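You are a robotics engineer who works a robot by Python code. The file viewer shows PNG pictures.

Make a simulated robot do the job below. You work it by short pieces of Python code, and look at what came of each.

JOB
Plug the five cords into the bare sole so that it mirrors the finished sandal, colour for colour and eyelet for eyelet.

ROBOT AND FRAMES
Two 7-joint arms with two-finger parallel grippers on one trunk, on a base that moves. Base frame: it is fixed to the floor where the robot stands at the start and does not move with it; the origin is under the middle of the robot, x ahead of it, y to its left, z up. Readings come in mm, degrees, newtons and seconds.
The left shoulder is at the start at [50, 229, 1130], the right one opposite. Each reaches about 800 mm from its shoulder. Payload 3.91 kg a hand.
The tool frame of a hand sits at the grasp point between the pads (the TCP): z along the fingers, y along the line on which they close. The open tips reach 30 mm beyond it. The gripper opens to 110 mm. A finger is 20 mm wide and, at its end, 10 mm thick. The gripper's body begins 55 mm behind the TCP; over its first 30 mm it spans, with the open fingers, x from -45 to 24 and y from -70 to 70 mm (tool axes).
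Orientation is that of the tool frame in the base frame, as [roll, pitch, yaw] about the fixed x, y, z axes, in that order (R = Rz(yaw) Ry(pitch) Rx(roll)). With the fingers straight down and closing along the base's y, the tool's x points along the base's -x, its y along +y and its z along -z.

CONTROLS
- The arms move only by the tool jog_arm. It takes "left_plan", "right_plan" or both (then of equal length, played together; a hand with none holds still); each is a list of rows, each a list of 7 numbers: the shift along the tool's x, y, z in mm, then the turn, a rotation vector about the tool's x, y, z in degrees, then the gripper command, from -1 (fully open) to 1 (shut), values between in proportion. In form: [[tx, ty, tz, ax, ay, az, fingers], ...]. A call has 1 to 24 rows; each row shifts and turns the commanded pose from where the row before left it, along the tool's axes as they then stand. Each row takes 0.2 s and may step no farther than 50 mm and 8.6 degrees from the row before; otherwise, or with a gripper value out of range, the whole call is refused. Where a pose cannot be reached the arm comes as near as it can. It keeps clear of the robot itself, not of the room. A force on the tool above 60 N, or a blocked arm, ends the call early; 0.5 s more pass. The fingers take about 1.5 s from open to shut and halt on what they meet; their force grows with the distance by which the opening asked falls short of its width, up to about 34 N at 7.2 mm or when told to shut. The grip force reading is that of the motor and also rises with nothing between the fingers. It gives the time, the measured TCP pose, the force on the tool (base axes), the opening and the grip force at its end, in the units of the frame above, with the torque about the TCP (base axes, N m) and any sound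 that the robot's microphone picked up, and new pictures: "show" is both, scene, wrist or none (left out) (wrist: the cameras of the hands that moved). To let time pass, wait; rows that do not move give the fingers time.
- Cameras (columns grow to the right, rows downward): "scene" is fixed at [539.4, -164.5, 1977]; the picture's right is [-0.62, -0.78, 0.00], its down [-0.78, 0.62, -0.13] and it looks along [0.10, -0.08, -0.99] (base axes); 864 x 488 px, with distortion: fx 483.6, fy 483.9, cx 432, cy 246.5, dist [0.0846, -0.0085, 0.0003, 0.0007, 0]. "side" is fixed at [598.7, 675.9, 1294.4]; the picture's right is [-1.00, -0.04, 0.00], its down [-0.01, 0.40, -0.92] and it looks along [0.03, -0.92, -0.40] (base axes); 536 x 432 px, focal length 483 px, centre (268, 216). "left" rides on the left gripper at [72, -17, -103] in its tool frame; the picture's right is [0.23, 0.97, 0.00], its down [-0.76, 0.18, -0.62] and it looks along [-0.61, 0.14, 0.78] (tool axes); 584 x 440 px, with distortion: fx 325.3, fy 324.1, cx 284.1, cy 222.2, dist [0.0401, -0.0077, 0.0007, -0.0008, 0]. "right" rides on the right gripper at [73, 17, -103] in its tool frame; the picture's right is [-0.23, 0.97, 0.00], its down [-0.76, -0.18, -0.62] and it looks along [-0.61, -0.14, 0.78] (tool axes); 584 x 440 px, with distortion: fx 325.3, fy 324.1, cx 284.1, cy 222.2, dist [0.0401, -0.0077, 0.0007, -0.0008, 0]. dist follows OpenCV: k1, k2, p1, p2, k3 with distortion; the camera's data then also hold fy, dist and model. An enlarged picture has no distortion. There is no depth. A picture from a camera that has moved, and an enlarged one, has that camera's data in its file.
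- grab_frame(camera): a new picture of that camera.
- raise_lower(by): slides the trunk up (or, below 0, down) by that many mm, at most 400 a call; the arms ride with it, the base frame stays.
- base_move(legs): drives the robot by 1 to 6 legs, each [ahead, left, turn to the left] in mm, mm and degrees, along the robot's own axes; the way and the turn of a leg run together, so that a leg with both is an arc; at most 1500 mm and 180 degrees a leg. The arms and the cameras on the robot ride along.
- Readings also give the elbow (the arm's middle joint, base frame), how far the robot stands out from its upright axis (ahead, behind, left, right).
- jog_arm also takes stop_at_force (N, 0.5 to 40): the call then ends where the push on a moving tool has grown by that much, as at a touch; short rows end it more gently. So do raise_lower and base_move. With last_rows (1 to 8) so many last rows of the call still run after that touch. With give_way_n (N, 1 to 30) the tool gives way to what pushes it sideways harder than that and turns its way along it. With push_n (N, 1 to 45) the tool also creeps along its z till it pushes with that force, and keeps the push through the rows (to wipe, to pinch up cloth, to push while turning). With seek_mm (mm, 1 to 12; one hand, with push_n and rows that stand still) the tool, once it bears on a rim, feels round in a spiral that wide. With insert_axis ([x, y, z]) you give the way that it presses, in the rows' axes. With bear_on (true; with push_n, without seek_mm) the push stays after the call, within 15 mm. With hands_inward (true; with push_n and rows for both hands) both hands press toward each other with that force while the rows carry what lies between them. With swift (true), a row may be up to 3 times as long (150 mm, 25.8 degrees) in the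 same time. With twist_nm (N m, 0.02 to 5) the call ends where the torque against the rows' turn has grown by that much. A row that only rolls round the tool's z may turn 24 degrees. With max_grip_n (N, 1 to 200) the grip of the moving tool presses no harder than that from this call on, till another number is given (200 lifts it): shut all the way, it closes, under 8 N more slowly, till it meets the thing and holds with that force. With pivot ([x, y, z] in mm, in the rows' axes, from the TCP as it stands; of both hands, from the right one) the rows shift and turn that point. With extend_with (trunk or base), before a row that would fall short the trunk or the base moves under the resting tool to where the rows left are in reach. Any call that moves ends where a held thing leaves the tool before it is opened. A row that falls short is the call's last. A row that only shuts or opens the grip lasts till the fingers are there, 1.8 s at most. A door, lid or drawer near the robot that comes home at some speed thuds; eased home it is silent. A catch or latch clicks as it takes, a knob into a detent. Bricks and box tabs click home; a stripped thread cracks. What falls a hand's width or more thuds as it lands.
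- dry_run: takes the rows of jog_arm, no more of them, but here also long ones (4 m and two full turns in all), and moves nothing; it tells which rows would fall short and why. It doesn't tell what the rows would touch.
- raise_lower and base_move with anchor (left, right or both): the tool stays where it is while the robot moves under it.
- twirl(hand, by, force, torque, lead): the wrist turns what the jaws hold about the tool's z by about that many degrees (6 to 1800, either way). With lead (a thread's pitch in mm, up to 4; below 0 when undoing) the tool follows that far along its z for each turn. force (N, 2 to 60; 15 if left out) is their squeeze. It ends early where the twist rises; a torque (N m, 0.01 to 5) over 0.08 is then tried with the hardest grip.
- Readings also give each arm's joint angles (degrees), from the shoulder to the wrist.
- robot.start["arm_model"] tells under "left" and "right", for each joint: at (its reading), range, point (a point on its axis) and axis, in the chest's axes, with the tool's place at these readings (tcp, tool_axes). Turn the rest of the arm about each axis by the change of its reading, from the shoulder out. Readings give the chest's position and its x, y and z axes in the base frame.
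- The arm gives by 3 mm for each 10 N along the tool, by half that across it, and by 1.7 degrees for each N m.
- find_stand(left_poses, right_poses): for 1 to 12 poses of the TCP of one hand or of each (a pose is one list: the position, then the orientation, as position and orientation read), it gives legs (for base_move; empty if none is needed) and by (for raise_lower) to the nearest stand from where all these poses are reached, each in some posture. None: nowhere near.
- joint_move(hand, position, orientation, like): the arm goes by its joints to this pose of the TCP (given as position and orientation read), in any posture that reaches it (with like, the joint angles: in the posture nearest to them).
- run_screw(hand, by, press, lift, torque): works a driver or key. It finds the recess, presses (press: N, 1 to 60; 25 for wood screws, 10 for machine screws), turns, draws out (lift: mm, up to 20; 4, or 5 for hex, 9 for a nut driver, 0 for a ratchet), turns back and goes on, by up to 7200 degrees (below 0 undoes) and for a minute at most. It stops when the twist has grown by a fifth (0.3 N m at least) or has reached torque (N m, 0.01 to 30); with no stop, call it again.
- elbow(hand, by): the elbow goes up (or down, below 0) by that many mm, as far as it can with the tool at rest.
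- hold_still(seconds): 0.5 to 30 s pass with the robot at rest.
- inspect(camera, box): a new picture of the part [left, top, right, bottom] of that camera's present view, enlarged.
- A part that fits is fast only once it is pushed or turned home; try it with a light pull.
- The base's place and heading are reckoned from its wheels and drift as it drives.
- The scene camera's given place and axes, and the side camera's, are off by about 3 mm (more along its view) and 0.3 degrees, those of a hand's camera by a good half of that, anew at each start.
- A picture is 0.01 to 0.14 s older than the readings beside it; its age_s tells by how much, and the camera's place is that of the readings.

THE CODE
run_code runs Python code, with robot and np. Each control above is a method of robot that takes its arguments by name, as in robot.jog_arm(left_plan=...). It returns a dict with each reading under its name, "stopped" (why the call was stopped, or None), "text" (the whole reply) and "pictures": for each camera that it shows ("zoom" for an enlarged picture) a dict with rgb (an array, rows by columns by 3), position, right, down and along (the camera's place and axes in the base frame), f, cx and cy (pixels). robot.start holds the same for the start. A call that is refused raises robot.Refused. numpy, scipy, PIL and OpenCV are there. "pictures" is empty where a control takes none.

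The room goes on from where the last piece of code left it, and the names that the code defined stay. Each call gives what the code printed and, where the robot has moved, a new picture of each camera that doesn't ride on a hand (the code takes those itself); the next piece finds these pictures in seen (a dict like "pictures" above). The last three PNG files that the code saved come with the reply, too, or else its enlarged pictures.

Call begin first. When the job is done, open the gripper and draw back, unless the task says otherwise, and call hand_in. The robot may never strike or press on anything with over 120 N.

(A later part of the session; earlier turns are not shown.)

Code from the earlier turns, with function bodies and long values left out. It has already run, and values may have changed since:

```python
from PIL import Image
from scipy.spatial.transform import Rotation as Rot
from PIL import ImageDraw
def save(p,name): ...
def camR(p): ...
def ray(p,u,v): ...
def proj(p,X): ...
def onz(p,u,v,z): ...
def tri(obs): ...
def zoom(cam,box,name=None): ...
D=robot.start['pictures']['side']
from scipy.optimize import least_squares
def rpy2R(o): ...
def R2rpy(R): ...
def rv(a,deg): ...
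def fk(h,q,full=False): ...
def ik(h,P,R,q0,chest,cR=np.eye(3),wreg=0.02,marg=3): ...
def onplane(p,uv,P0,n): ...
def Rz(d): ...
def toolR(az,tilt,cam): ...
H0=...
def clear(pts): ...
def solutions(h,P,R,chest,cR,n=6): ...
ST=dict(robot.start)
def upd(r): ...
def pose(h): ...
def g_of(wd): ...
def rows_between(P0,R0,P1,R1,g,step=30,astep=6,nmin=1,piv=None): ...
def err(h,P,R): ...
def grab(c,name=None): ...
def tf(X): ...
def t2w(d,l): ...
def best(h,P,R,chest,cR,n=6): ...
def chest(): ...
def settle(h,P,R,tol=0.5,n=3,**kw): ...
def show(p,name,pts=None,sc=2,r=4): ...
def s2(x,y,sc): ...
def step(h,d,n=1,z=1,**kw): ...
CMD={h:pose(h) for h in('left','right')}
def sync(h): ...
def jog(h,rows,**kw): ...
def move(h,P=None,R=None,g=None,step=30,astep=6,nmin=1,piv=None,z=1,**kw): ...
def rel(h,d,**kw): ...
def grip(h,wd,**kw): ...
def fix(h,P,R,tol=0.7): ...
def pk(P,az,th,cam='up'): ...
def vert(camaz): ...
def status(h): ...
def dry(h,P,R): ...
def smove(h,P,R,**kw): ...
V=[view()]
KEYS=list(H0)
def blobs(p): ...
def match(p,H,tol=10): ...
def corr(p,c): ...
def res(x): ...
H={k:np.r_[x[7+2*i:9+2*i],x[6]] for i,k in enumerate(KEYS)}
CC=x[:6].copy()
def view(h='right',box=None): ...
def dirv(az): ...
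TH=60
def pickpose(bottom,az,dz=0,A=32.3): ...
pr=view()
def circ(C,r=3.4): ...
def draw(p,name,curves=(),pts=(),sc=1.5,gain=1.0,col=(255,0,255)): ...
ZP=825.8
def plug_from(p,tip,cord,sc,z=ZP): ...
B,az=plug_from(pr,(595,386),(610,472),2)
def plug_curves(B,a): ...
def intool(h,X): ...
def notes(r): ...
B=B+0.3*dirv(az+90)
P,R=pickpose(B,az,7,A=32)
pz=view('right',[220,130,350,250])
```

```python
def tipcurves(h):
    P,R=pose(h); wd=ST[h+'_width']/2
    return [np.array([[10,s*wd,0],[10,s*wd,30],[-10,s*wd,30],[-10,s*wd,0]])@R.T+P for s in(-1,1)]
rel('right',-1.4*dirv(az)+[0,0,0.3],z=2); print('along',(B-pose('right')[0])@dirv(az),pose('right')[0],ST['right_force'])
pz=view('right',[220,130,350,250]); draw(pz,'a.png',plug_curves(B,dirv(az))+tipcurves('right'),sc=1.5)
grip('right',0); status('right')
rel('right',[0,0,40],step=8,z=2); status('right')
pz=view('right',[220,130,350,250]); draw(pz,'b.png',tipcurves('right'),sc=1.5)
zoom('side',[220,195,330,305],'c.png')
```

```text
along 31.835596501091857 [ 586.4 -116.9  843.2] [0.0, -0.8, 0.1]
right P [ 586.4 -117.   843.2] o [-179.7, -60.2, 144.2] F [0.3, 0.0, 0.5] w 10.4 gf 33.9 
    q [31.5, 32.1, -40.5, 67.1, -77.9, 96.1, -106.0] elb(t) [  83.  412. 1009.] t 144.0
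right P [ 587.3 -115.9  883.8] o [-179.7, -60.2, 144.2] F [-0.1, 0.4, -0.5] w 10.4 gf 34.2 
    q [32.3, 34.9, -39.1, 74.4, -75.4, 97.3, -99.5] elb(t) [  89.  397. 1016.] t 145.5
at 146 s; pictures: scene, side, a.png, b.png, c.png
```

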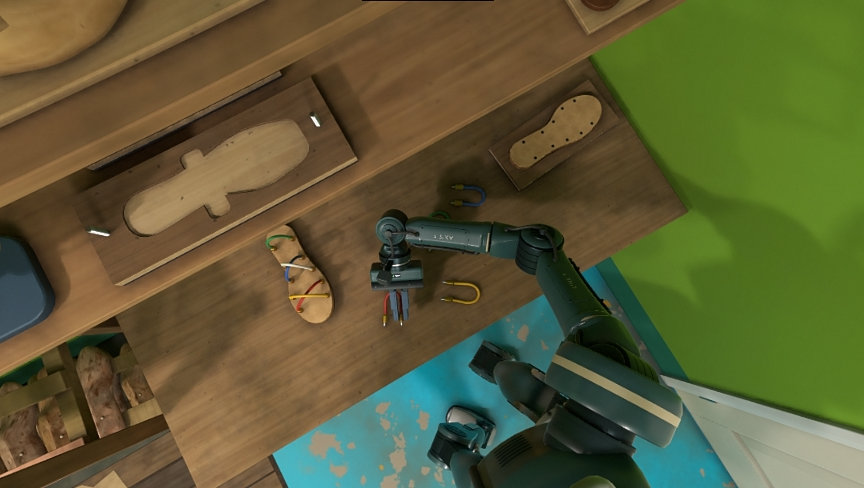

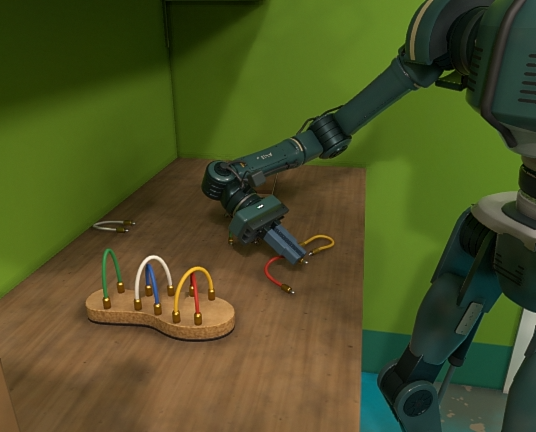

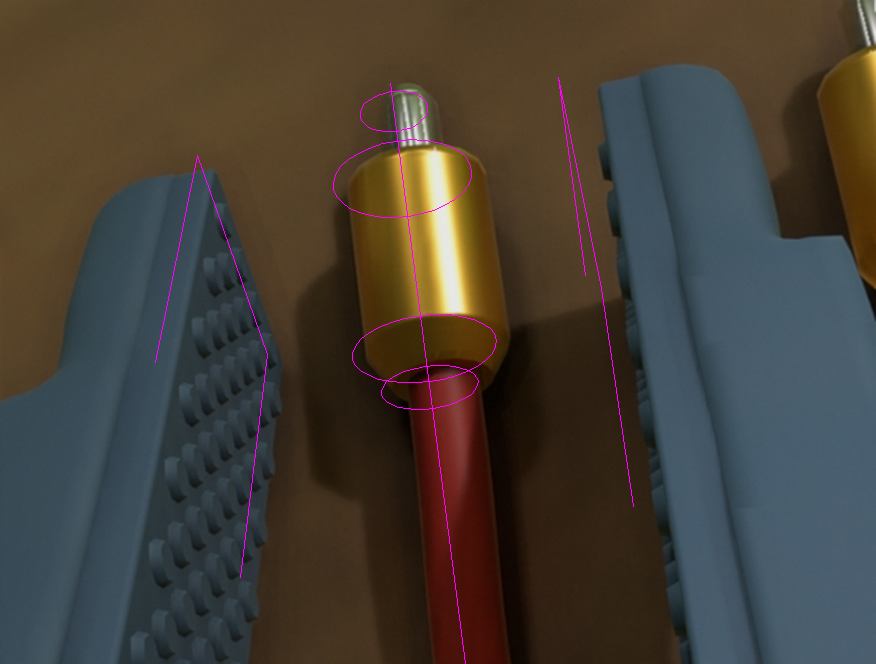

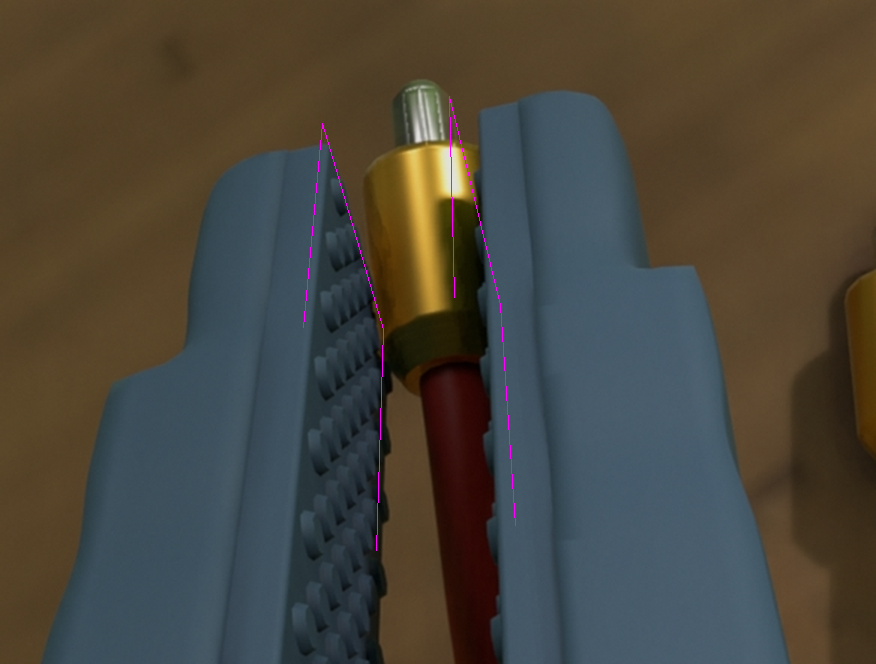

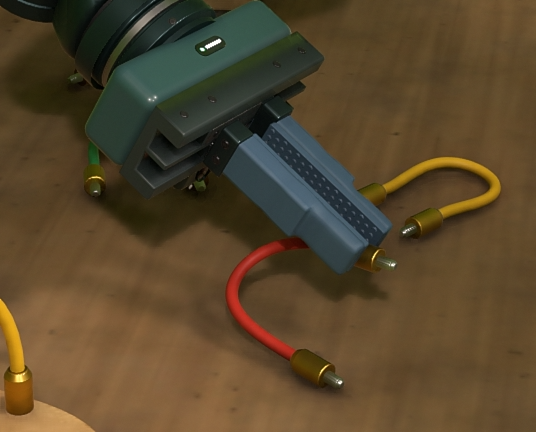

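```python
def camtool(p):
    P,R=p['tp']; return R.T@(np.array(p['position'])-P), R.T@camR(p).T
c_ref=camtool(V[0])[1]
for p in V:
    t,Rc=camtool(p); print(t,Rot.from_matrix(c_ref.T@Rc).as_rotvec(degrees=True))
for i in range(4):
    r=robot.grab_frame(camera='right'); p=r['pictures']['right']; print(p['position'],p['along'],r.get('right_position'),r.keys() if i==0 else '')
for i in range(3):
    r=upd(robot.hold_still(seconds=0.5)); p=robot.grab_frame(camera='right')['pictures']['right']; print(r['right_position'],r['right_orientation'],p['position'],p['along'])
```

```text
[  72.66   15.97 -103.19] [-0.  0.  0.]
[  71.5    18.6  -104.29] [ 0.08 -0.03  0.13]
[  70.49   18.01 -103.27] [ 0.05 -0.09  0.07]
[  71.05   18.83 -103.14] [-0.03 -0.12  0.08]
[  74.26   17.71 -102.95] [0.   0.04 0.14]
[  73.23   15.61 -104.04] [0.02 0.18 0.2 ]
[  72.49   18.69 -103.92] [ 0.06 -0.07  0.03]
[ 641.7 -133.3  997.9] [-0.39  0.1  -0.92] None dict_keys(['stopped', 'text', 'taken', 'pictures'])
[ 641.7 -133.3  997.9] [-0.39  0.1  -0.92] None 
[ 641.7 -133.3  997.9] [-0.39  0.1  -0.92] None 
[ 641.7 -133.3  997.9] [-0.39  0.1  -0.92] None 
[587.2, -115.8, 883.6] [-179.7, -60.2, 144.2] [ 641.6 -133.3  997.7] [-0.39  0.1  -0.92]
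[587.1, -115.8, 883.5] [-179.7, -60.2, 144.2] [ 641.6 -133.2  997.7] [-0.39  0.1  -0.92]
[587.1, -115.8, 883.6] [-179.7, -60.2, 144.2] [ 641.6 -133.2  997.7] [-0.39  0.1  -0.92]
at 147 s; pictures: scene, side
```

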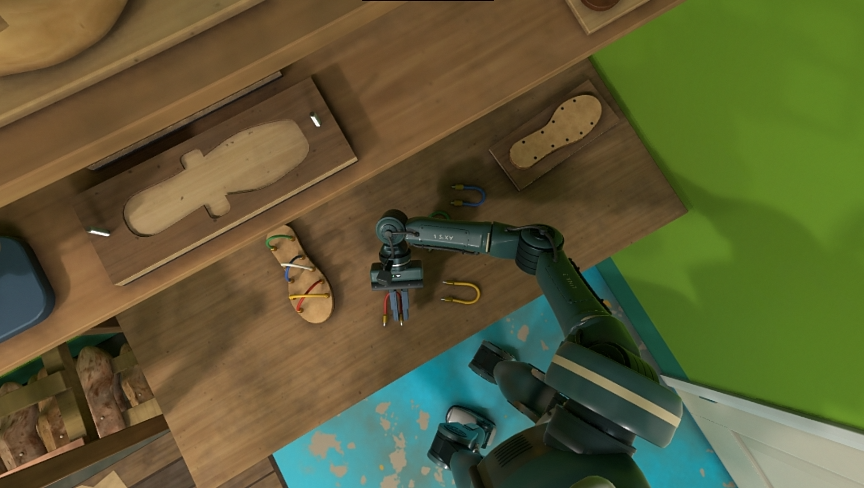

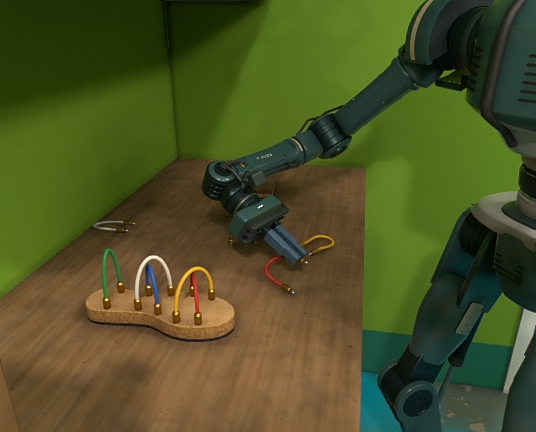

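```python
ts=[];rs=[]
for p in V:
    t,Rc=camtool(corr(p,CC)|{'tp':p['tp']}); ts.append(t); rs.append(Rc)
CT=np.mean(ts,0); CR=Rot.from_matrix(np.array(rs)).mean().as_matrix(); print(CT)
def attach(p,P,R):
    q=dict(p); q['position']=P+R@CT; q['right'],q['down'],q['along']=(R@CR).T; return q
pzr=pz
move('right',[590,-160,1000],CMD['right'][1],step=20)
smove('right',[610,-300,1010],toolR(-70,20,'up'),astep=5,step=20,z=0); status('right')
smove('right',[630,-450,1000],toolR(61,30,'down'),astep=5,step=20,z=5); status('right')
show(view(),'a.png',sc=1.5)
zs=zoom('side',[195,100,315,220],'b.png')
```

```text
[  72.24   18.16 -101.36]
right P [ 607.7 -299.1 1010.2] o [179.8, -19.6, 110.0] F [-0.7, -0.5, -0.7] w 10.4 gf 34.2 
    q [16.9, 86.2, -22.6, 118.3, -79.2, 76.2, -59.8] elb(t) [  57.  211. 1209.] t 152.0
right P [ 628.3 -450.2 1001.2] o [179.3, 30.0, 60.8] F [0.0, -0.5, 0.0] w 10.4 gf 34.1 
    q [36.6, 80.1, -43.0, 107.4, -107.8, 115.5, -15.8] elb(t) [  77.  232. 1185.] t 156.3
at 158 s; pictures: scene, side, a.png, b.png
```

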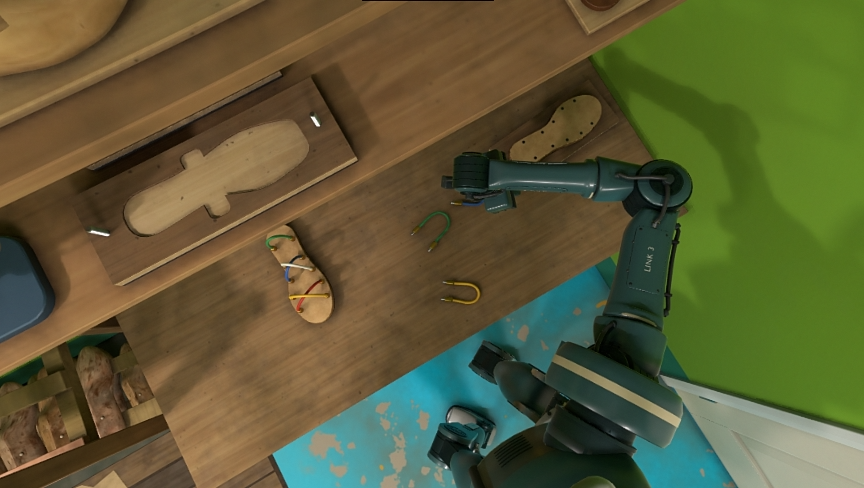

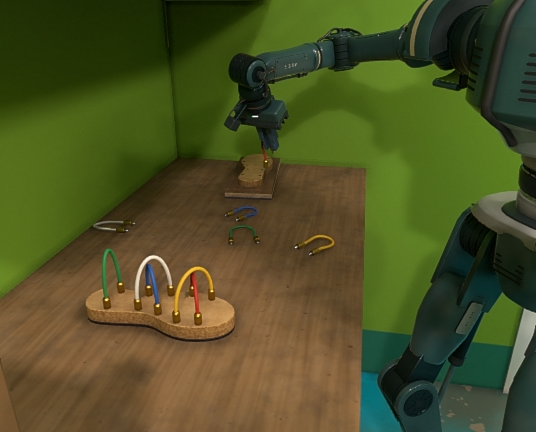

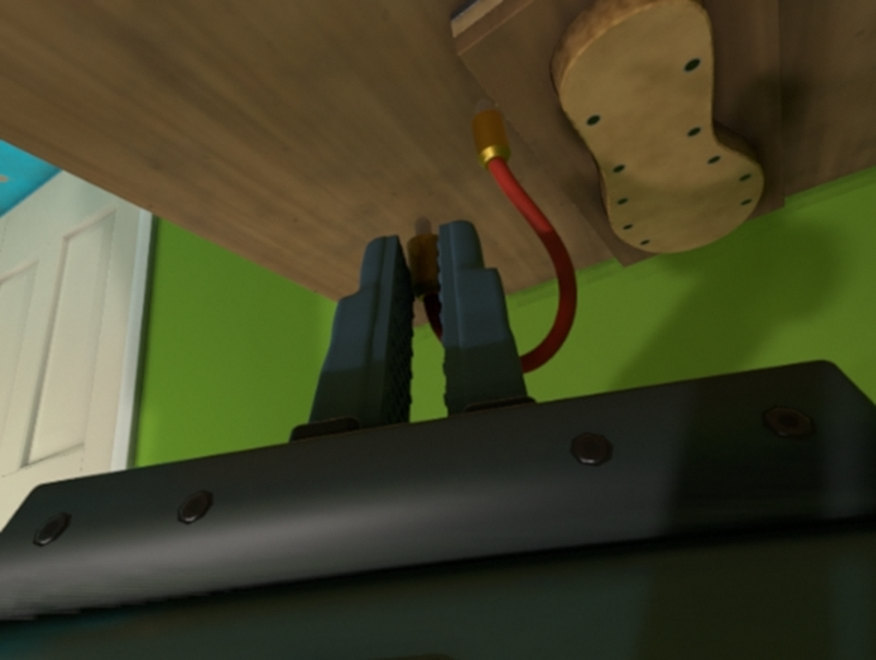

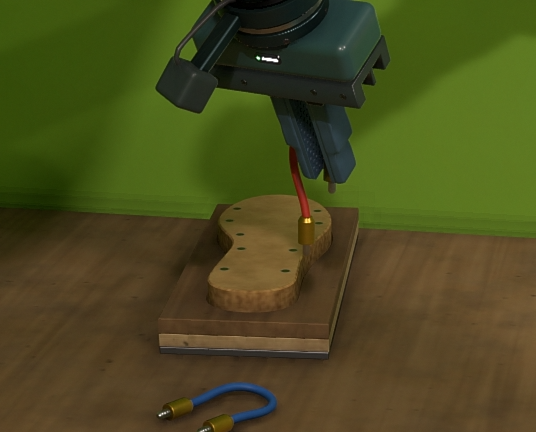

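```python
A0=np.array([H0[k] for k in KEYS]); A1=np.array([H[k][:2] for k in KEYS])
m0,m1=A0.mean(0),A1.mean(0); U_,_,Vt=np.linalg.svd((A1-m1).T@(A0-m0)); R2=U_@Vt; WR=np.eye(3); WR[:2,:2]=R2; Wt=np.r_[m1-R2@m0,-2.4]; print(np.degrees(np.arctan2(R2[1,0],R2[0,0])),Wt)
def toRobot(p):
    q=dict(p); q['position']=WR@np.array(p['position'])+Wt
    for k in('right','down','along'): q[k]=WR@np.array(p[k])
    return q
def view(h='right',box=None):
    if box is None: r=robot.grab_frame(camera=h); p=r['pictures'][h]
    else: r=robot.inspect(camera=h,box=[int(b) for b in box]); p=r['pictures']['zoom']
    if h=='right': p=corr(p,CC); p['tp']=pose(h); p['cmd']=CMD[h]
    if h in('side','scene'): p=toRobot(p)
    return p
Rins=toolR(61,30,'down')
smove('right',[678,-715,985],Rins,step=20,z=6); status('right'); print(err('right',*CMD['right']))
pw=view(); show(pw,'a.png',[H[k] for k in KEYS])
ps=view('side',[215,110,295,190]); draw(ps,'b.png',[circ(H[k]) for k in KEYS],sc=2,gain=1.3)
```

```text
-0.6919270515536464 [-0.98  4.31 -2.4 ]
right P [ 678.3 -714.   986.4] o [179.6, 29.9, 60.9] F [-0.1, -0.1, -1.0] w 10.4 gf 34.1 
    q [30.6, 87.9, -44.3, 61.5, -112.2, 90.0, -62.7] elb(t) [  54.  209. 1216.] t 161.6
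(array([0.3, 1. , 1.4]), array([-0.08, -0.35,  0.1 ]))
at 163 s; pictures: scene, side, a.png, b.png
```

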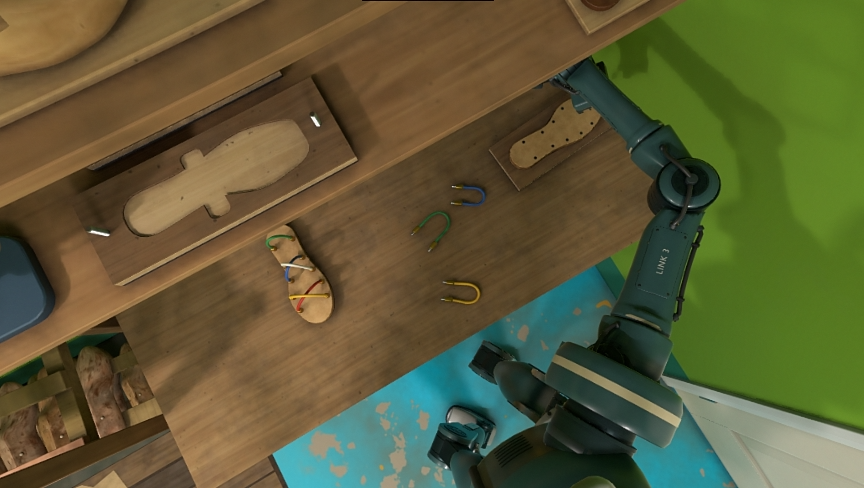

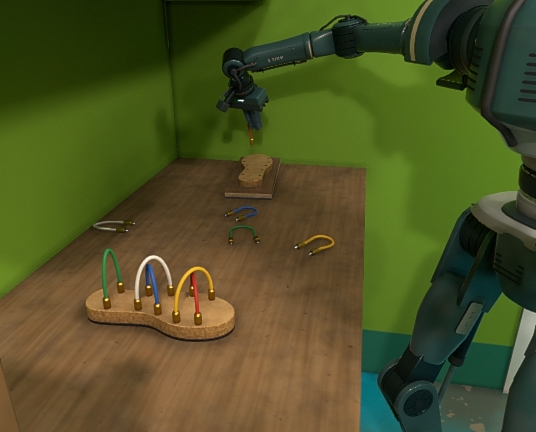

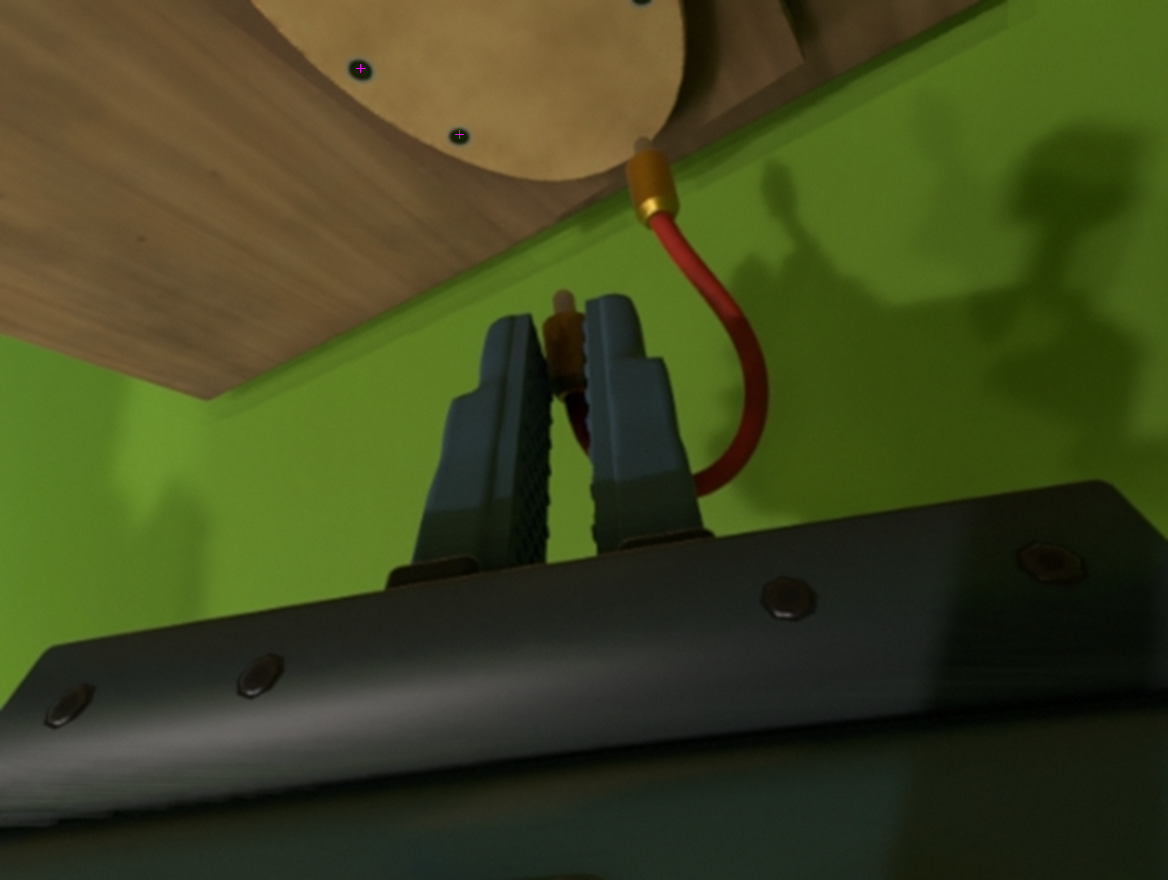

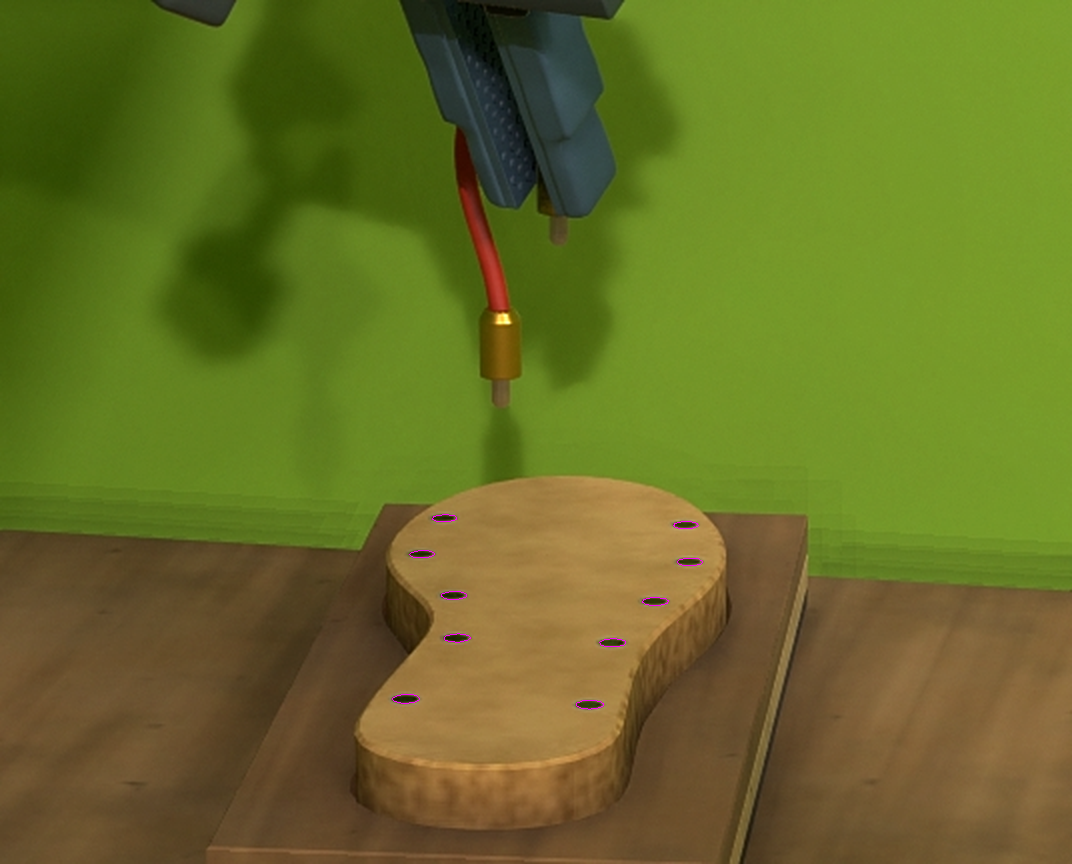

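```python
def relock(p,tol=6,keys=None):
    """shift a hand picture's position so that the visible holes fit"""
    o=match(p,{k:H[k] for k in (keys or KEYS)},tol)
    if not o: print('no holes'); return p
    def f(d):
        q=dict(p); q['position']=p['position']+d
        return np.r_[np.concatenate([(proj(q,H[k])-uv)/0.3 for k,uv in o.items()]),d/0.8]
    d=least_squares(f,np.zeros(3)).x; q=dict(p); q['position']=p['position']+d; print('  relock',list(o),d,'res',np.abs(f(d)[:-3]).max().round(1)); return q
pw2=relock(pw)
Tt,e=tri([(pw2,*s2(643,143,2)),(ps,*s2(501,400,2))]); print('tail tip centre',Tt,e)
Tp,e=tri([(pw2,*s2(657,212,2)),(ps,*s2(500,312,2))]); print('tail top',Tp,e)
Rt,e=tri([(pw2,*s2(563,299,2)),(ps,*s2(559,236,2))]); print('root tip centre',Rt,e, CMD['right'][1].T@(Rt-CMD['right'][0]))
a_t=np.array([np.cos(np.radians(60)),0,np.sin(np.radians(60))]); Z_t=np.array([np.sin(np.radians(60)),0,-np.cos(np.radians(60))])
v=CMD['right'][1].T@(Rt-CMD['right'][0]); print(v@a_t,v@Z_t,v[1])
print(H['M5']-Tt)
```

```text
relock ['L4', 'L5'] [ 0.35 -0.01 -0.25] res 0.1
tail tip centre [ 689.12 -753.7   894.36] [0.14, 0.14]
tail top [ 689.19 -752.72  919.69] [0.4, 0.4]
root tip centre [ 671.2  -730.63  946.96] [0.05, 0.05] [ 4.33  1.63 41.42]
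38.03594569139136 -16.964375717441136 1.6315889422048055
[ 15.34  14.16 -30.37]
at 163 s; pictures: none, as the robot has not moved
```

```python
rel('right',[15.3,14.0,0],step=5,z=0); rel('right',[0,0,-23],step=4,z=6)
def pair(X,name='a.png',curves=(),hw=45,keys=None,gain=1.4):
    pw=view(); p0=dict(pw); pw=relock(pw,keys=keys); d=pw['position']-p0['position']
    uv=proj(pw,X); b=[uv[0]-hw*1.33,uv[1]-hw,uv[0]+hw*1.33,uv[1]+hw]
    if b[1]<0: b[3]-=b[1]; b[1]=0
    zw=view('right',b); zw['position']=zw['position']+d
    uv=proj(toRobot(D),X); zs=view('side',[uv[0]-22,uv[1]-20,uv[0]+22,uv[1]+16])
    i1=draw(zw,None,curves,sc=1.5,gain=gain); i2=draw(zs,None,curves,sc=1.5,gain=gain)
    i1.save('a.png'); i2.save('b.png'); return pw,zw,zs
pw,zw,zs=pair(H['M5']+[0,0,12],curves=[circ(H['M5']),np.array([H['M5'],H['M5']+[0,0,40]])])
```

```text
relock ['M4', 'M5', 'L3', 'L4', 'L5'] [ 0.15  0.36 -0.94] res 0.2
at 167 s; pictures: scene, side, a.png, b.png
```

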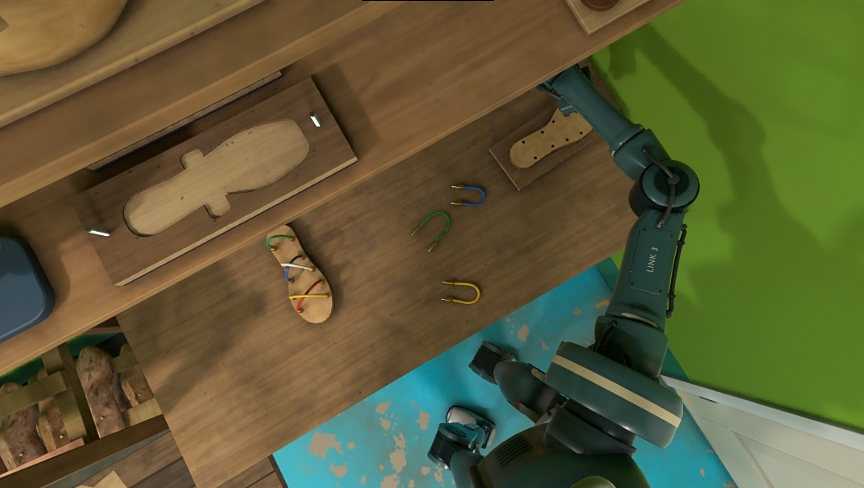

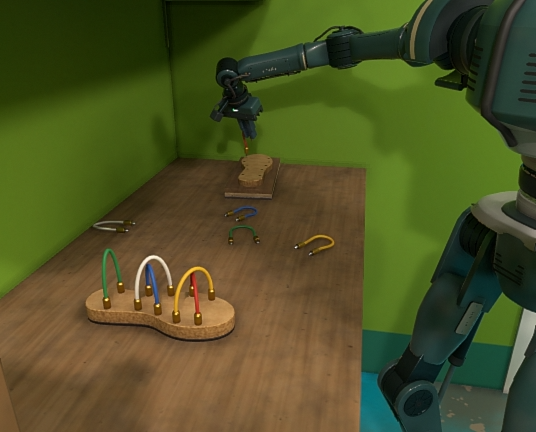

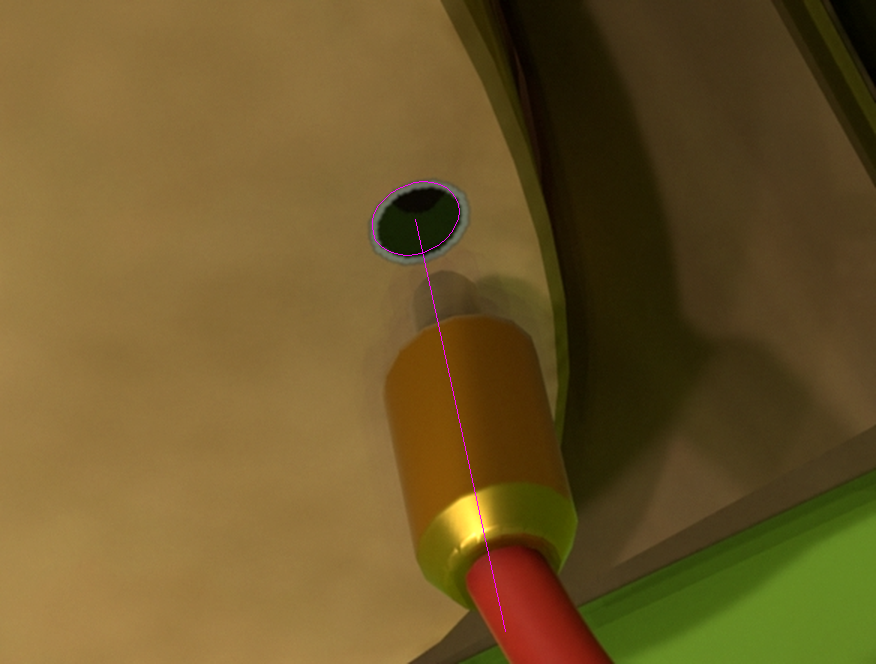

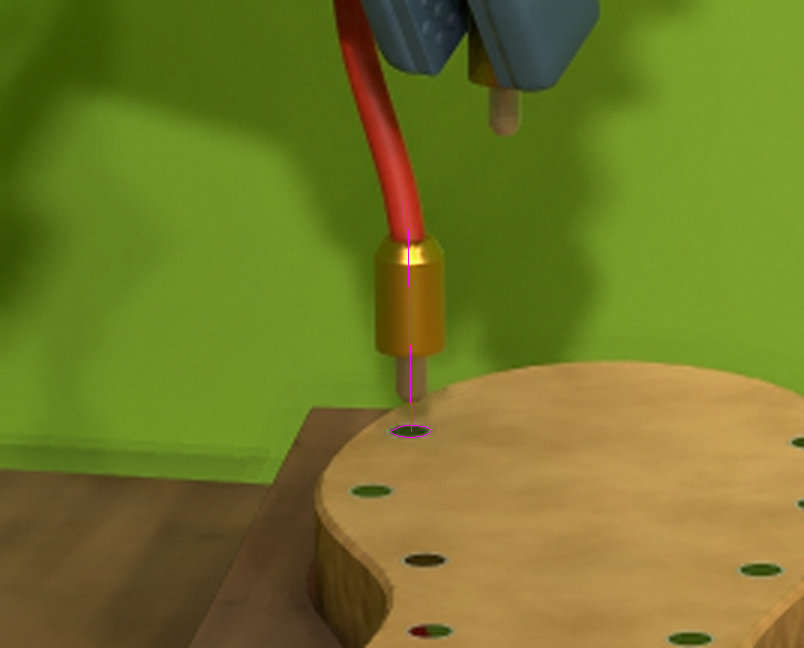

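```python
rel('right',[0,1.2,0],z=3)
rel('right',[0,0,-9],step=1.5,z=2); rel('right',[0,0,-9],step=2,z=3); status('right')
pw,zw,zs=pair(H['M5']+[0,0,12],curves=[circ(H['M5']),np.array([H['M5'],H['M5']+[0,0,40]])],keys=['M4','M3','L3','L4','L5'])
```

```text
right P [ 692.3 -698.9  944.2] o [179.6, 29.9, 60.9] F [0.2, 0.8, -0.1] w 10.4 gf 34.2 
    q [31.7, 80.5, -43.9, 56.5, -117.5, 88.9, -61.9] elb(t) [  69.  230. 1182.] t 171.5
  relock ['M4', 'L3', 'L4', 'L5'] [ 0.93  0.3  -0.38] res 0.5
at 172 s; pictures: scene, side, a.png, b.png
```

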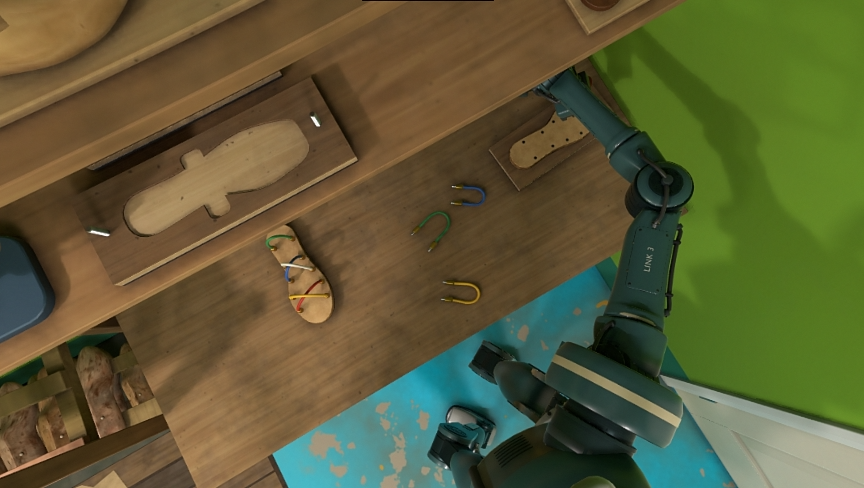

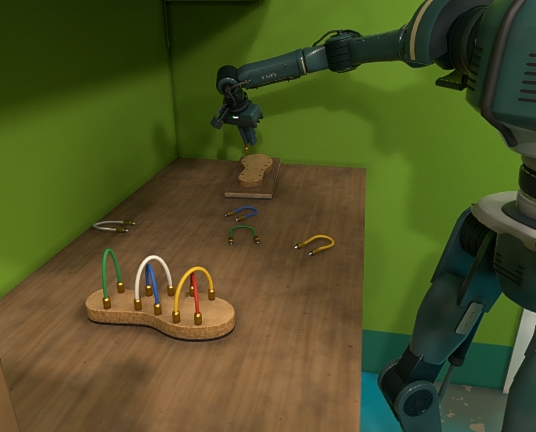

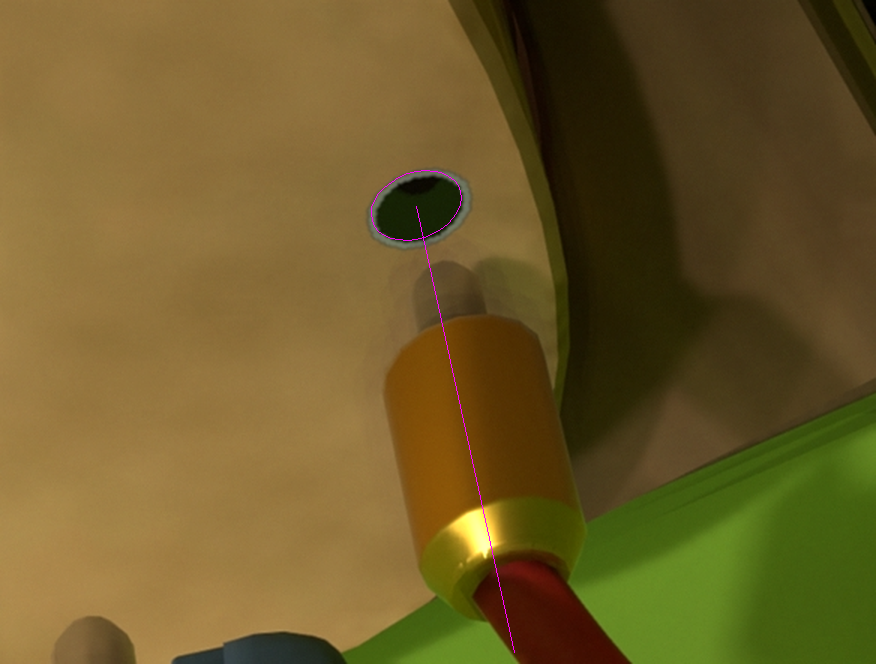

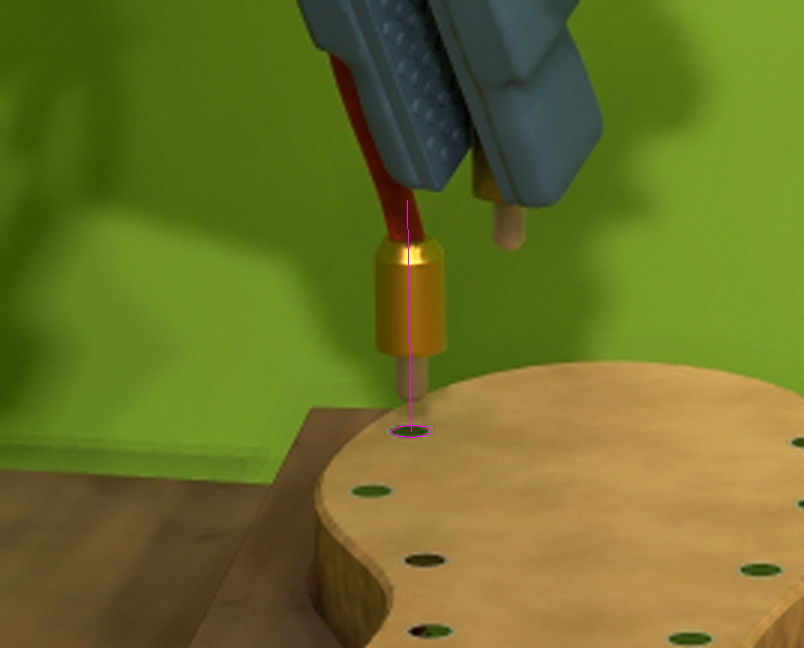

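```python
ims=[]
def sidez(X,hw=26): 
    uv=proj(toRobot(D),X); return view('side',[uv[0]-hw,uv[1]-hw,uv[0]+hw,uv[1]+hw*.6])
def montage(ims,name,cols=3):
    w_,h_=ims[0].size; rows=(len(ims)+cols-1)//cols; im=Image.new('RGB',(w_*min(cols,len(ims)),h_*rows))
    for i,x in enumerate(ims): im.paste(x,(w_*(i%cols),h_*(i//cols)))
    im.save(name)
for d in (18,8,8):
    rel('right',[0,0,d],step=6,z=3); ims.append(draw(sidez(H['M5']+[0,0,15]),None,[circ(H['M5'])],sc=1,gain=1.3)); print(CMD['right'][0],ST['right_force'])
montage(ims,'a.png')
```

```text
[ 693.3 -699.8  962. ] [0.8, 0.0, 0.3]
[ 693.3 -699.8  970. ] [-0.1, 0.4, -0.2]
[ 693.3 -699.8  978. ] [0.2, -0.5, -0.9]
at 175 s; pictures: scene, side, a.png
```

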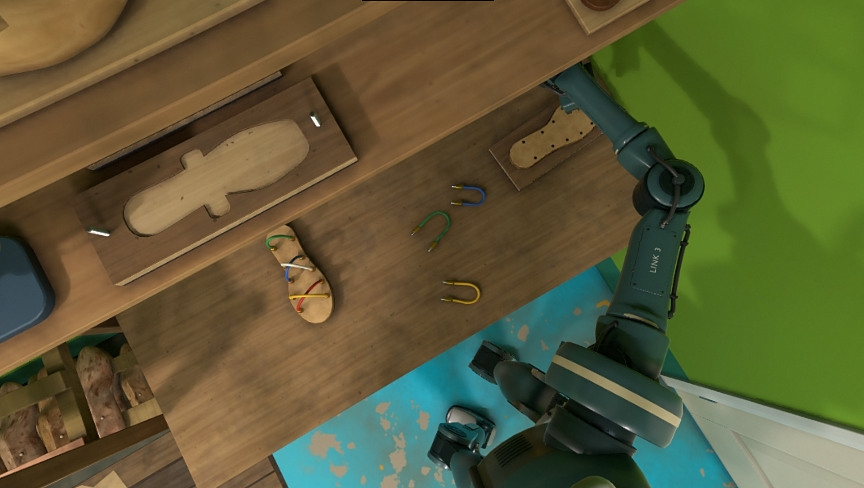

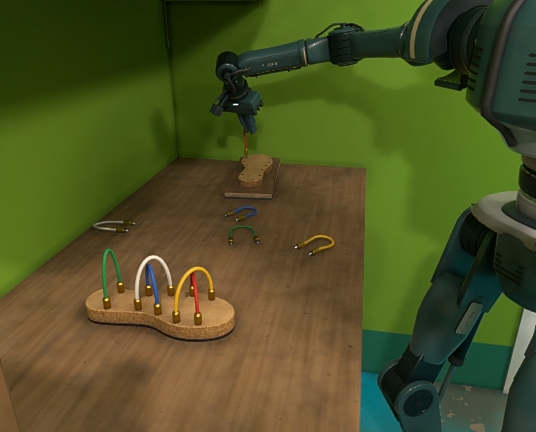

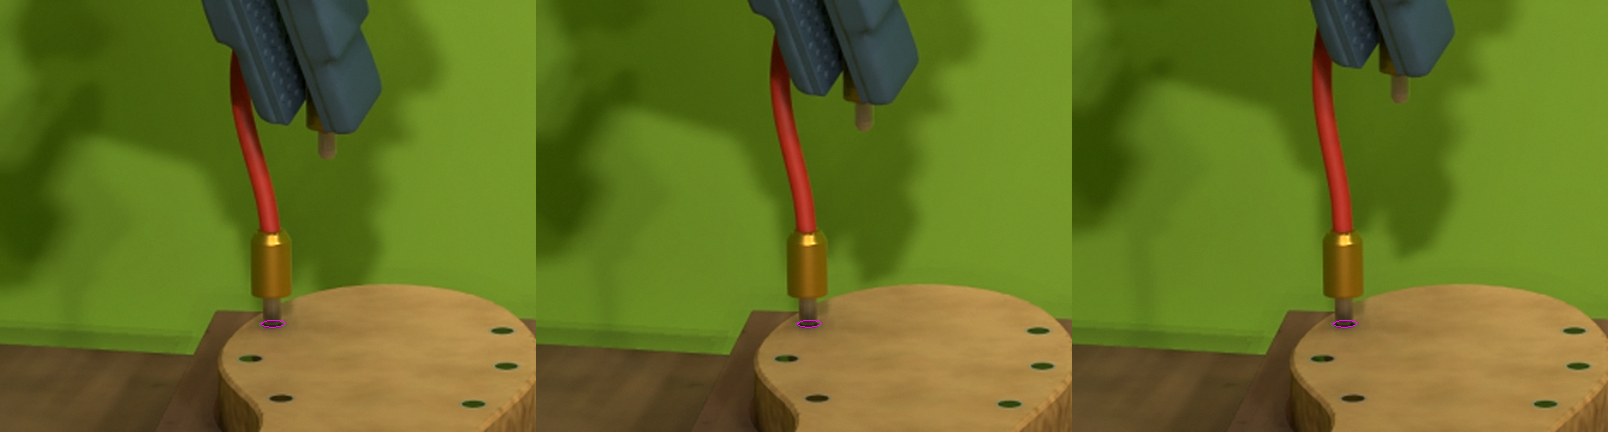

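```python
ims=[]
move('right',[690,-698,945],step=12,z=3); ims.append(draw(sidez(H['M5']+[0,0,15]),None,[circ(H['M5'])],sc=1,gain=1.3))
move('right',[676,-690,922],step=8,z=3); ims.append(draw(sidez(H['M5']+[0,0,15]),None,[circ(H['M5'])],sc=1,gain=1.3))
r=upd(robot.hold_still(seconds=1)); notes(r); ims.append(draw(sidez(H['M5']+[0,0,15]),None,[circ(H['M5'])],sc=1,gain=1.3))
montage(ims,'c.png')
pw,zw,zs=pair(H['M5']+[0,0,12],curves=[circ(H['M5']),np.array([H['M5'],H['M5']+[0,0,40]])],keys=['M4','M3','L3','L4','L5'])
```

```text
relock ['M4', 'M3', 'L3', 'L4'] [ 0.42 -0.1  -0.97] res 0.3
at 179 s; pictures: scene, side, c.png, a.png, b.png
```

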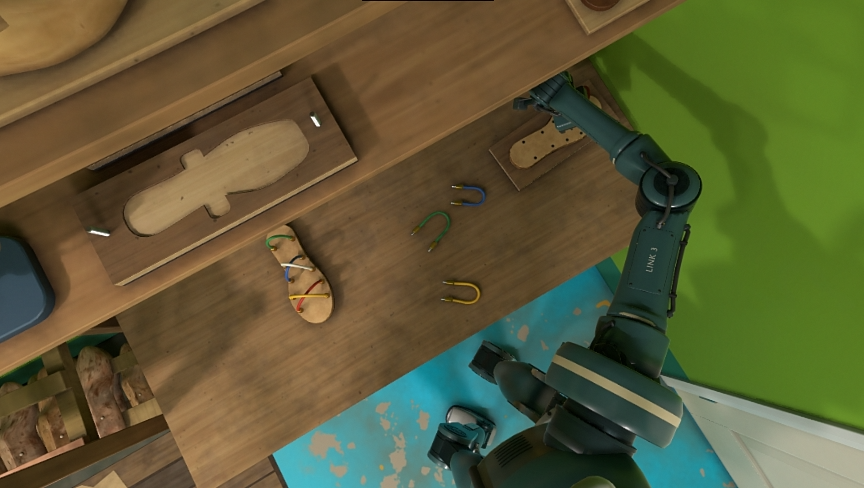

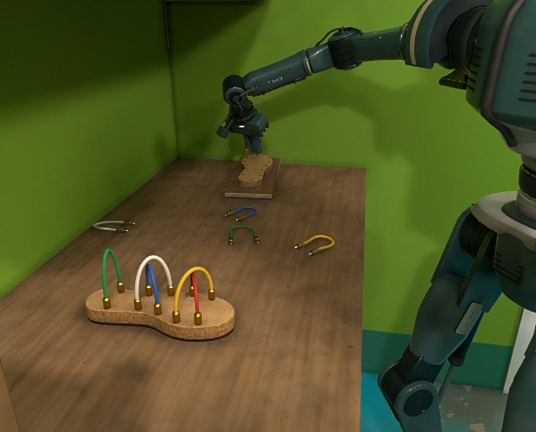

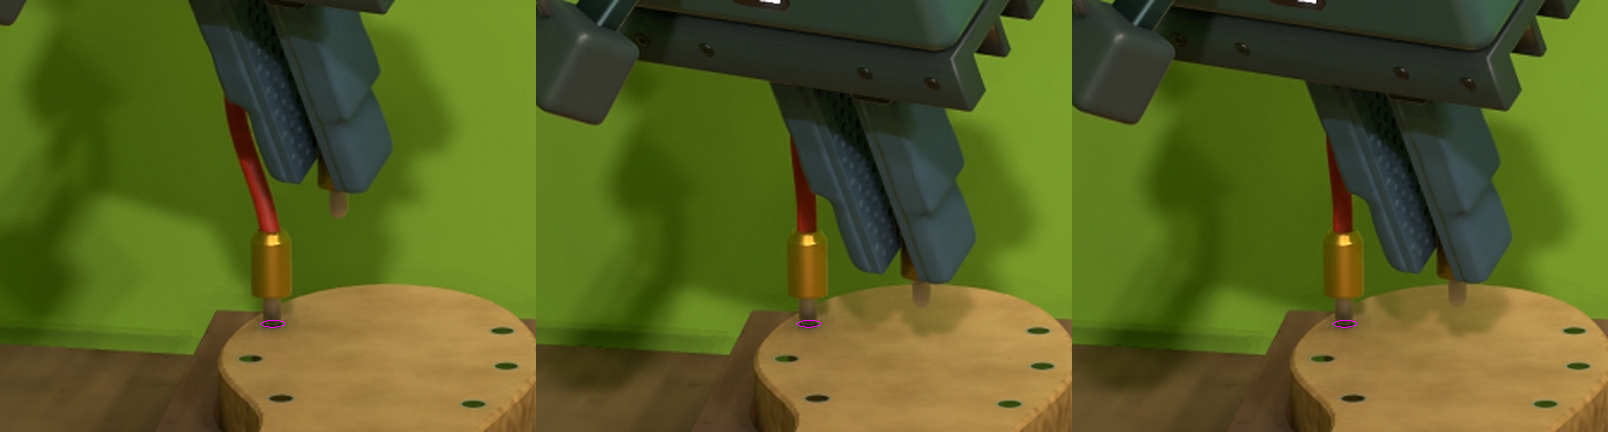

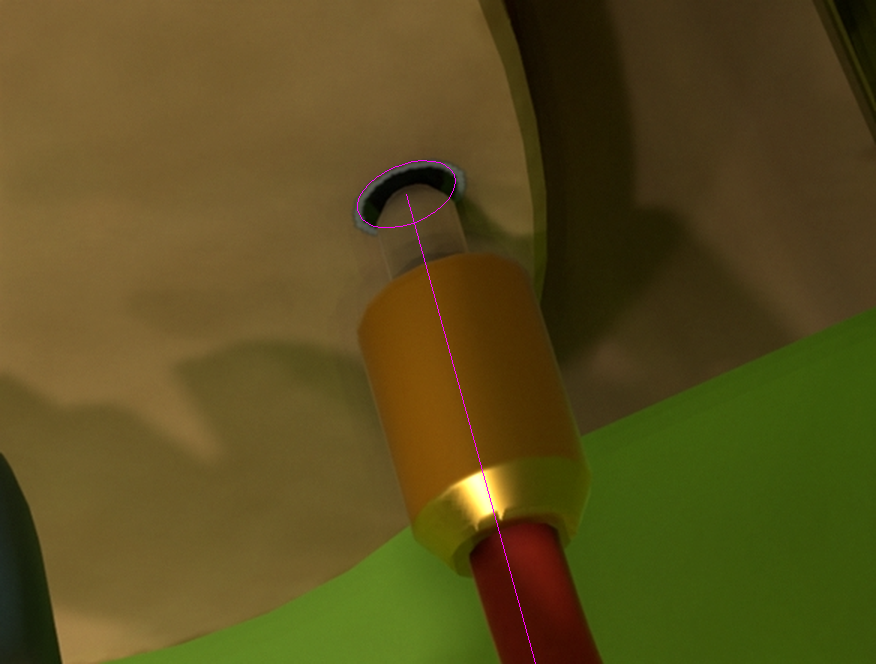

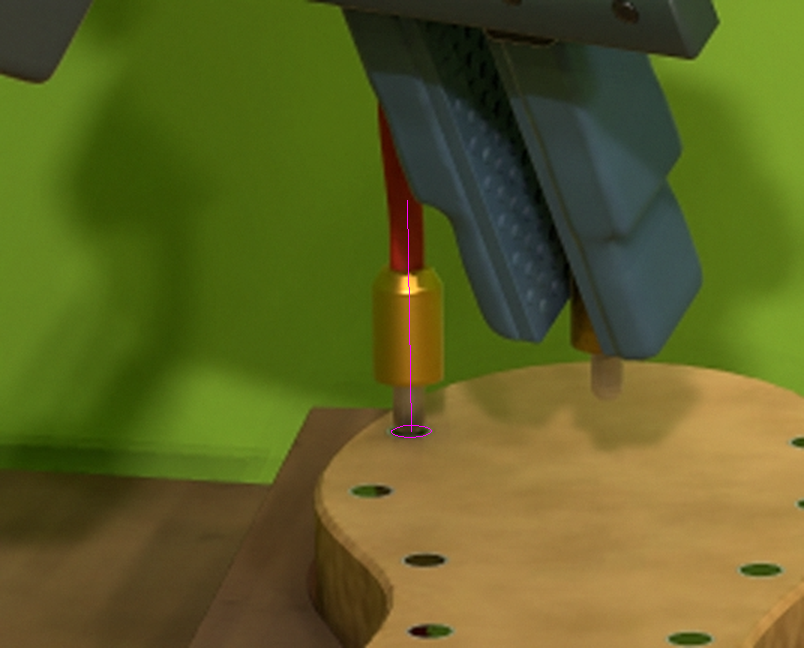

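```python
TIP=np.array([4.3,1.2,41.8])   # centre of the pin's round tip in the tool frame
tgt=H['L4']+[0,0,6.5]-Rins@TIP; print(tgt)
move('right',tgt+[0,0,4],step=2.5,z=0); move('right',tgt,step=2,z=3); status('right')
def axis(k): return [circ(H[k]),np.array([H[k],H[k]+[0,0,40]])]
pw,zw,zs=pair(H['L4']+[0,0,10],curves=axis('L4'),keys=['M4','M3','L3','L2','L5','L4'])
draw(sidez(H['L4']+[35,-20,20],30),'c.png',sc=1.5,gain=1.3)
```

```text
[ 641.92 -684.63  908.84]
right P [ 641.8 -684.1  910.5] o [179.6, 30.0, 60.8] F [0.2, -0.1, 0.2] w 10.4 gf 34.5 
    q [18.5, 90.4, -50.5, 72.3, -105.1, 77.4, -49.1] elb(t) [  51.  205. 1223.] t 183.5
  relock ['M4', 'L3', 'L5', 'L4'] [-1.11 -0.22 -0.5 ] res 2.7
at 184 s; pictures: scene, side, a.png, b.png, c.png
```

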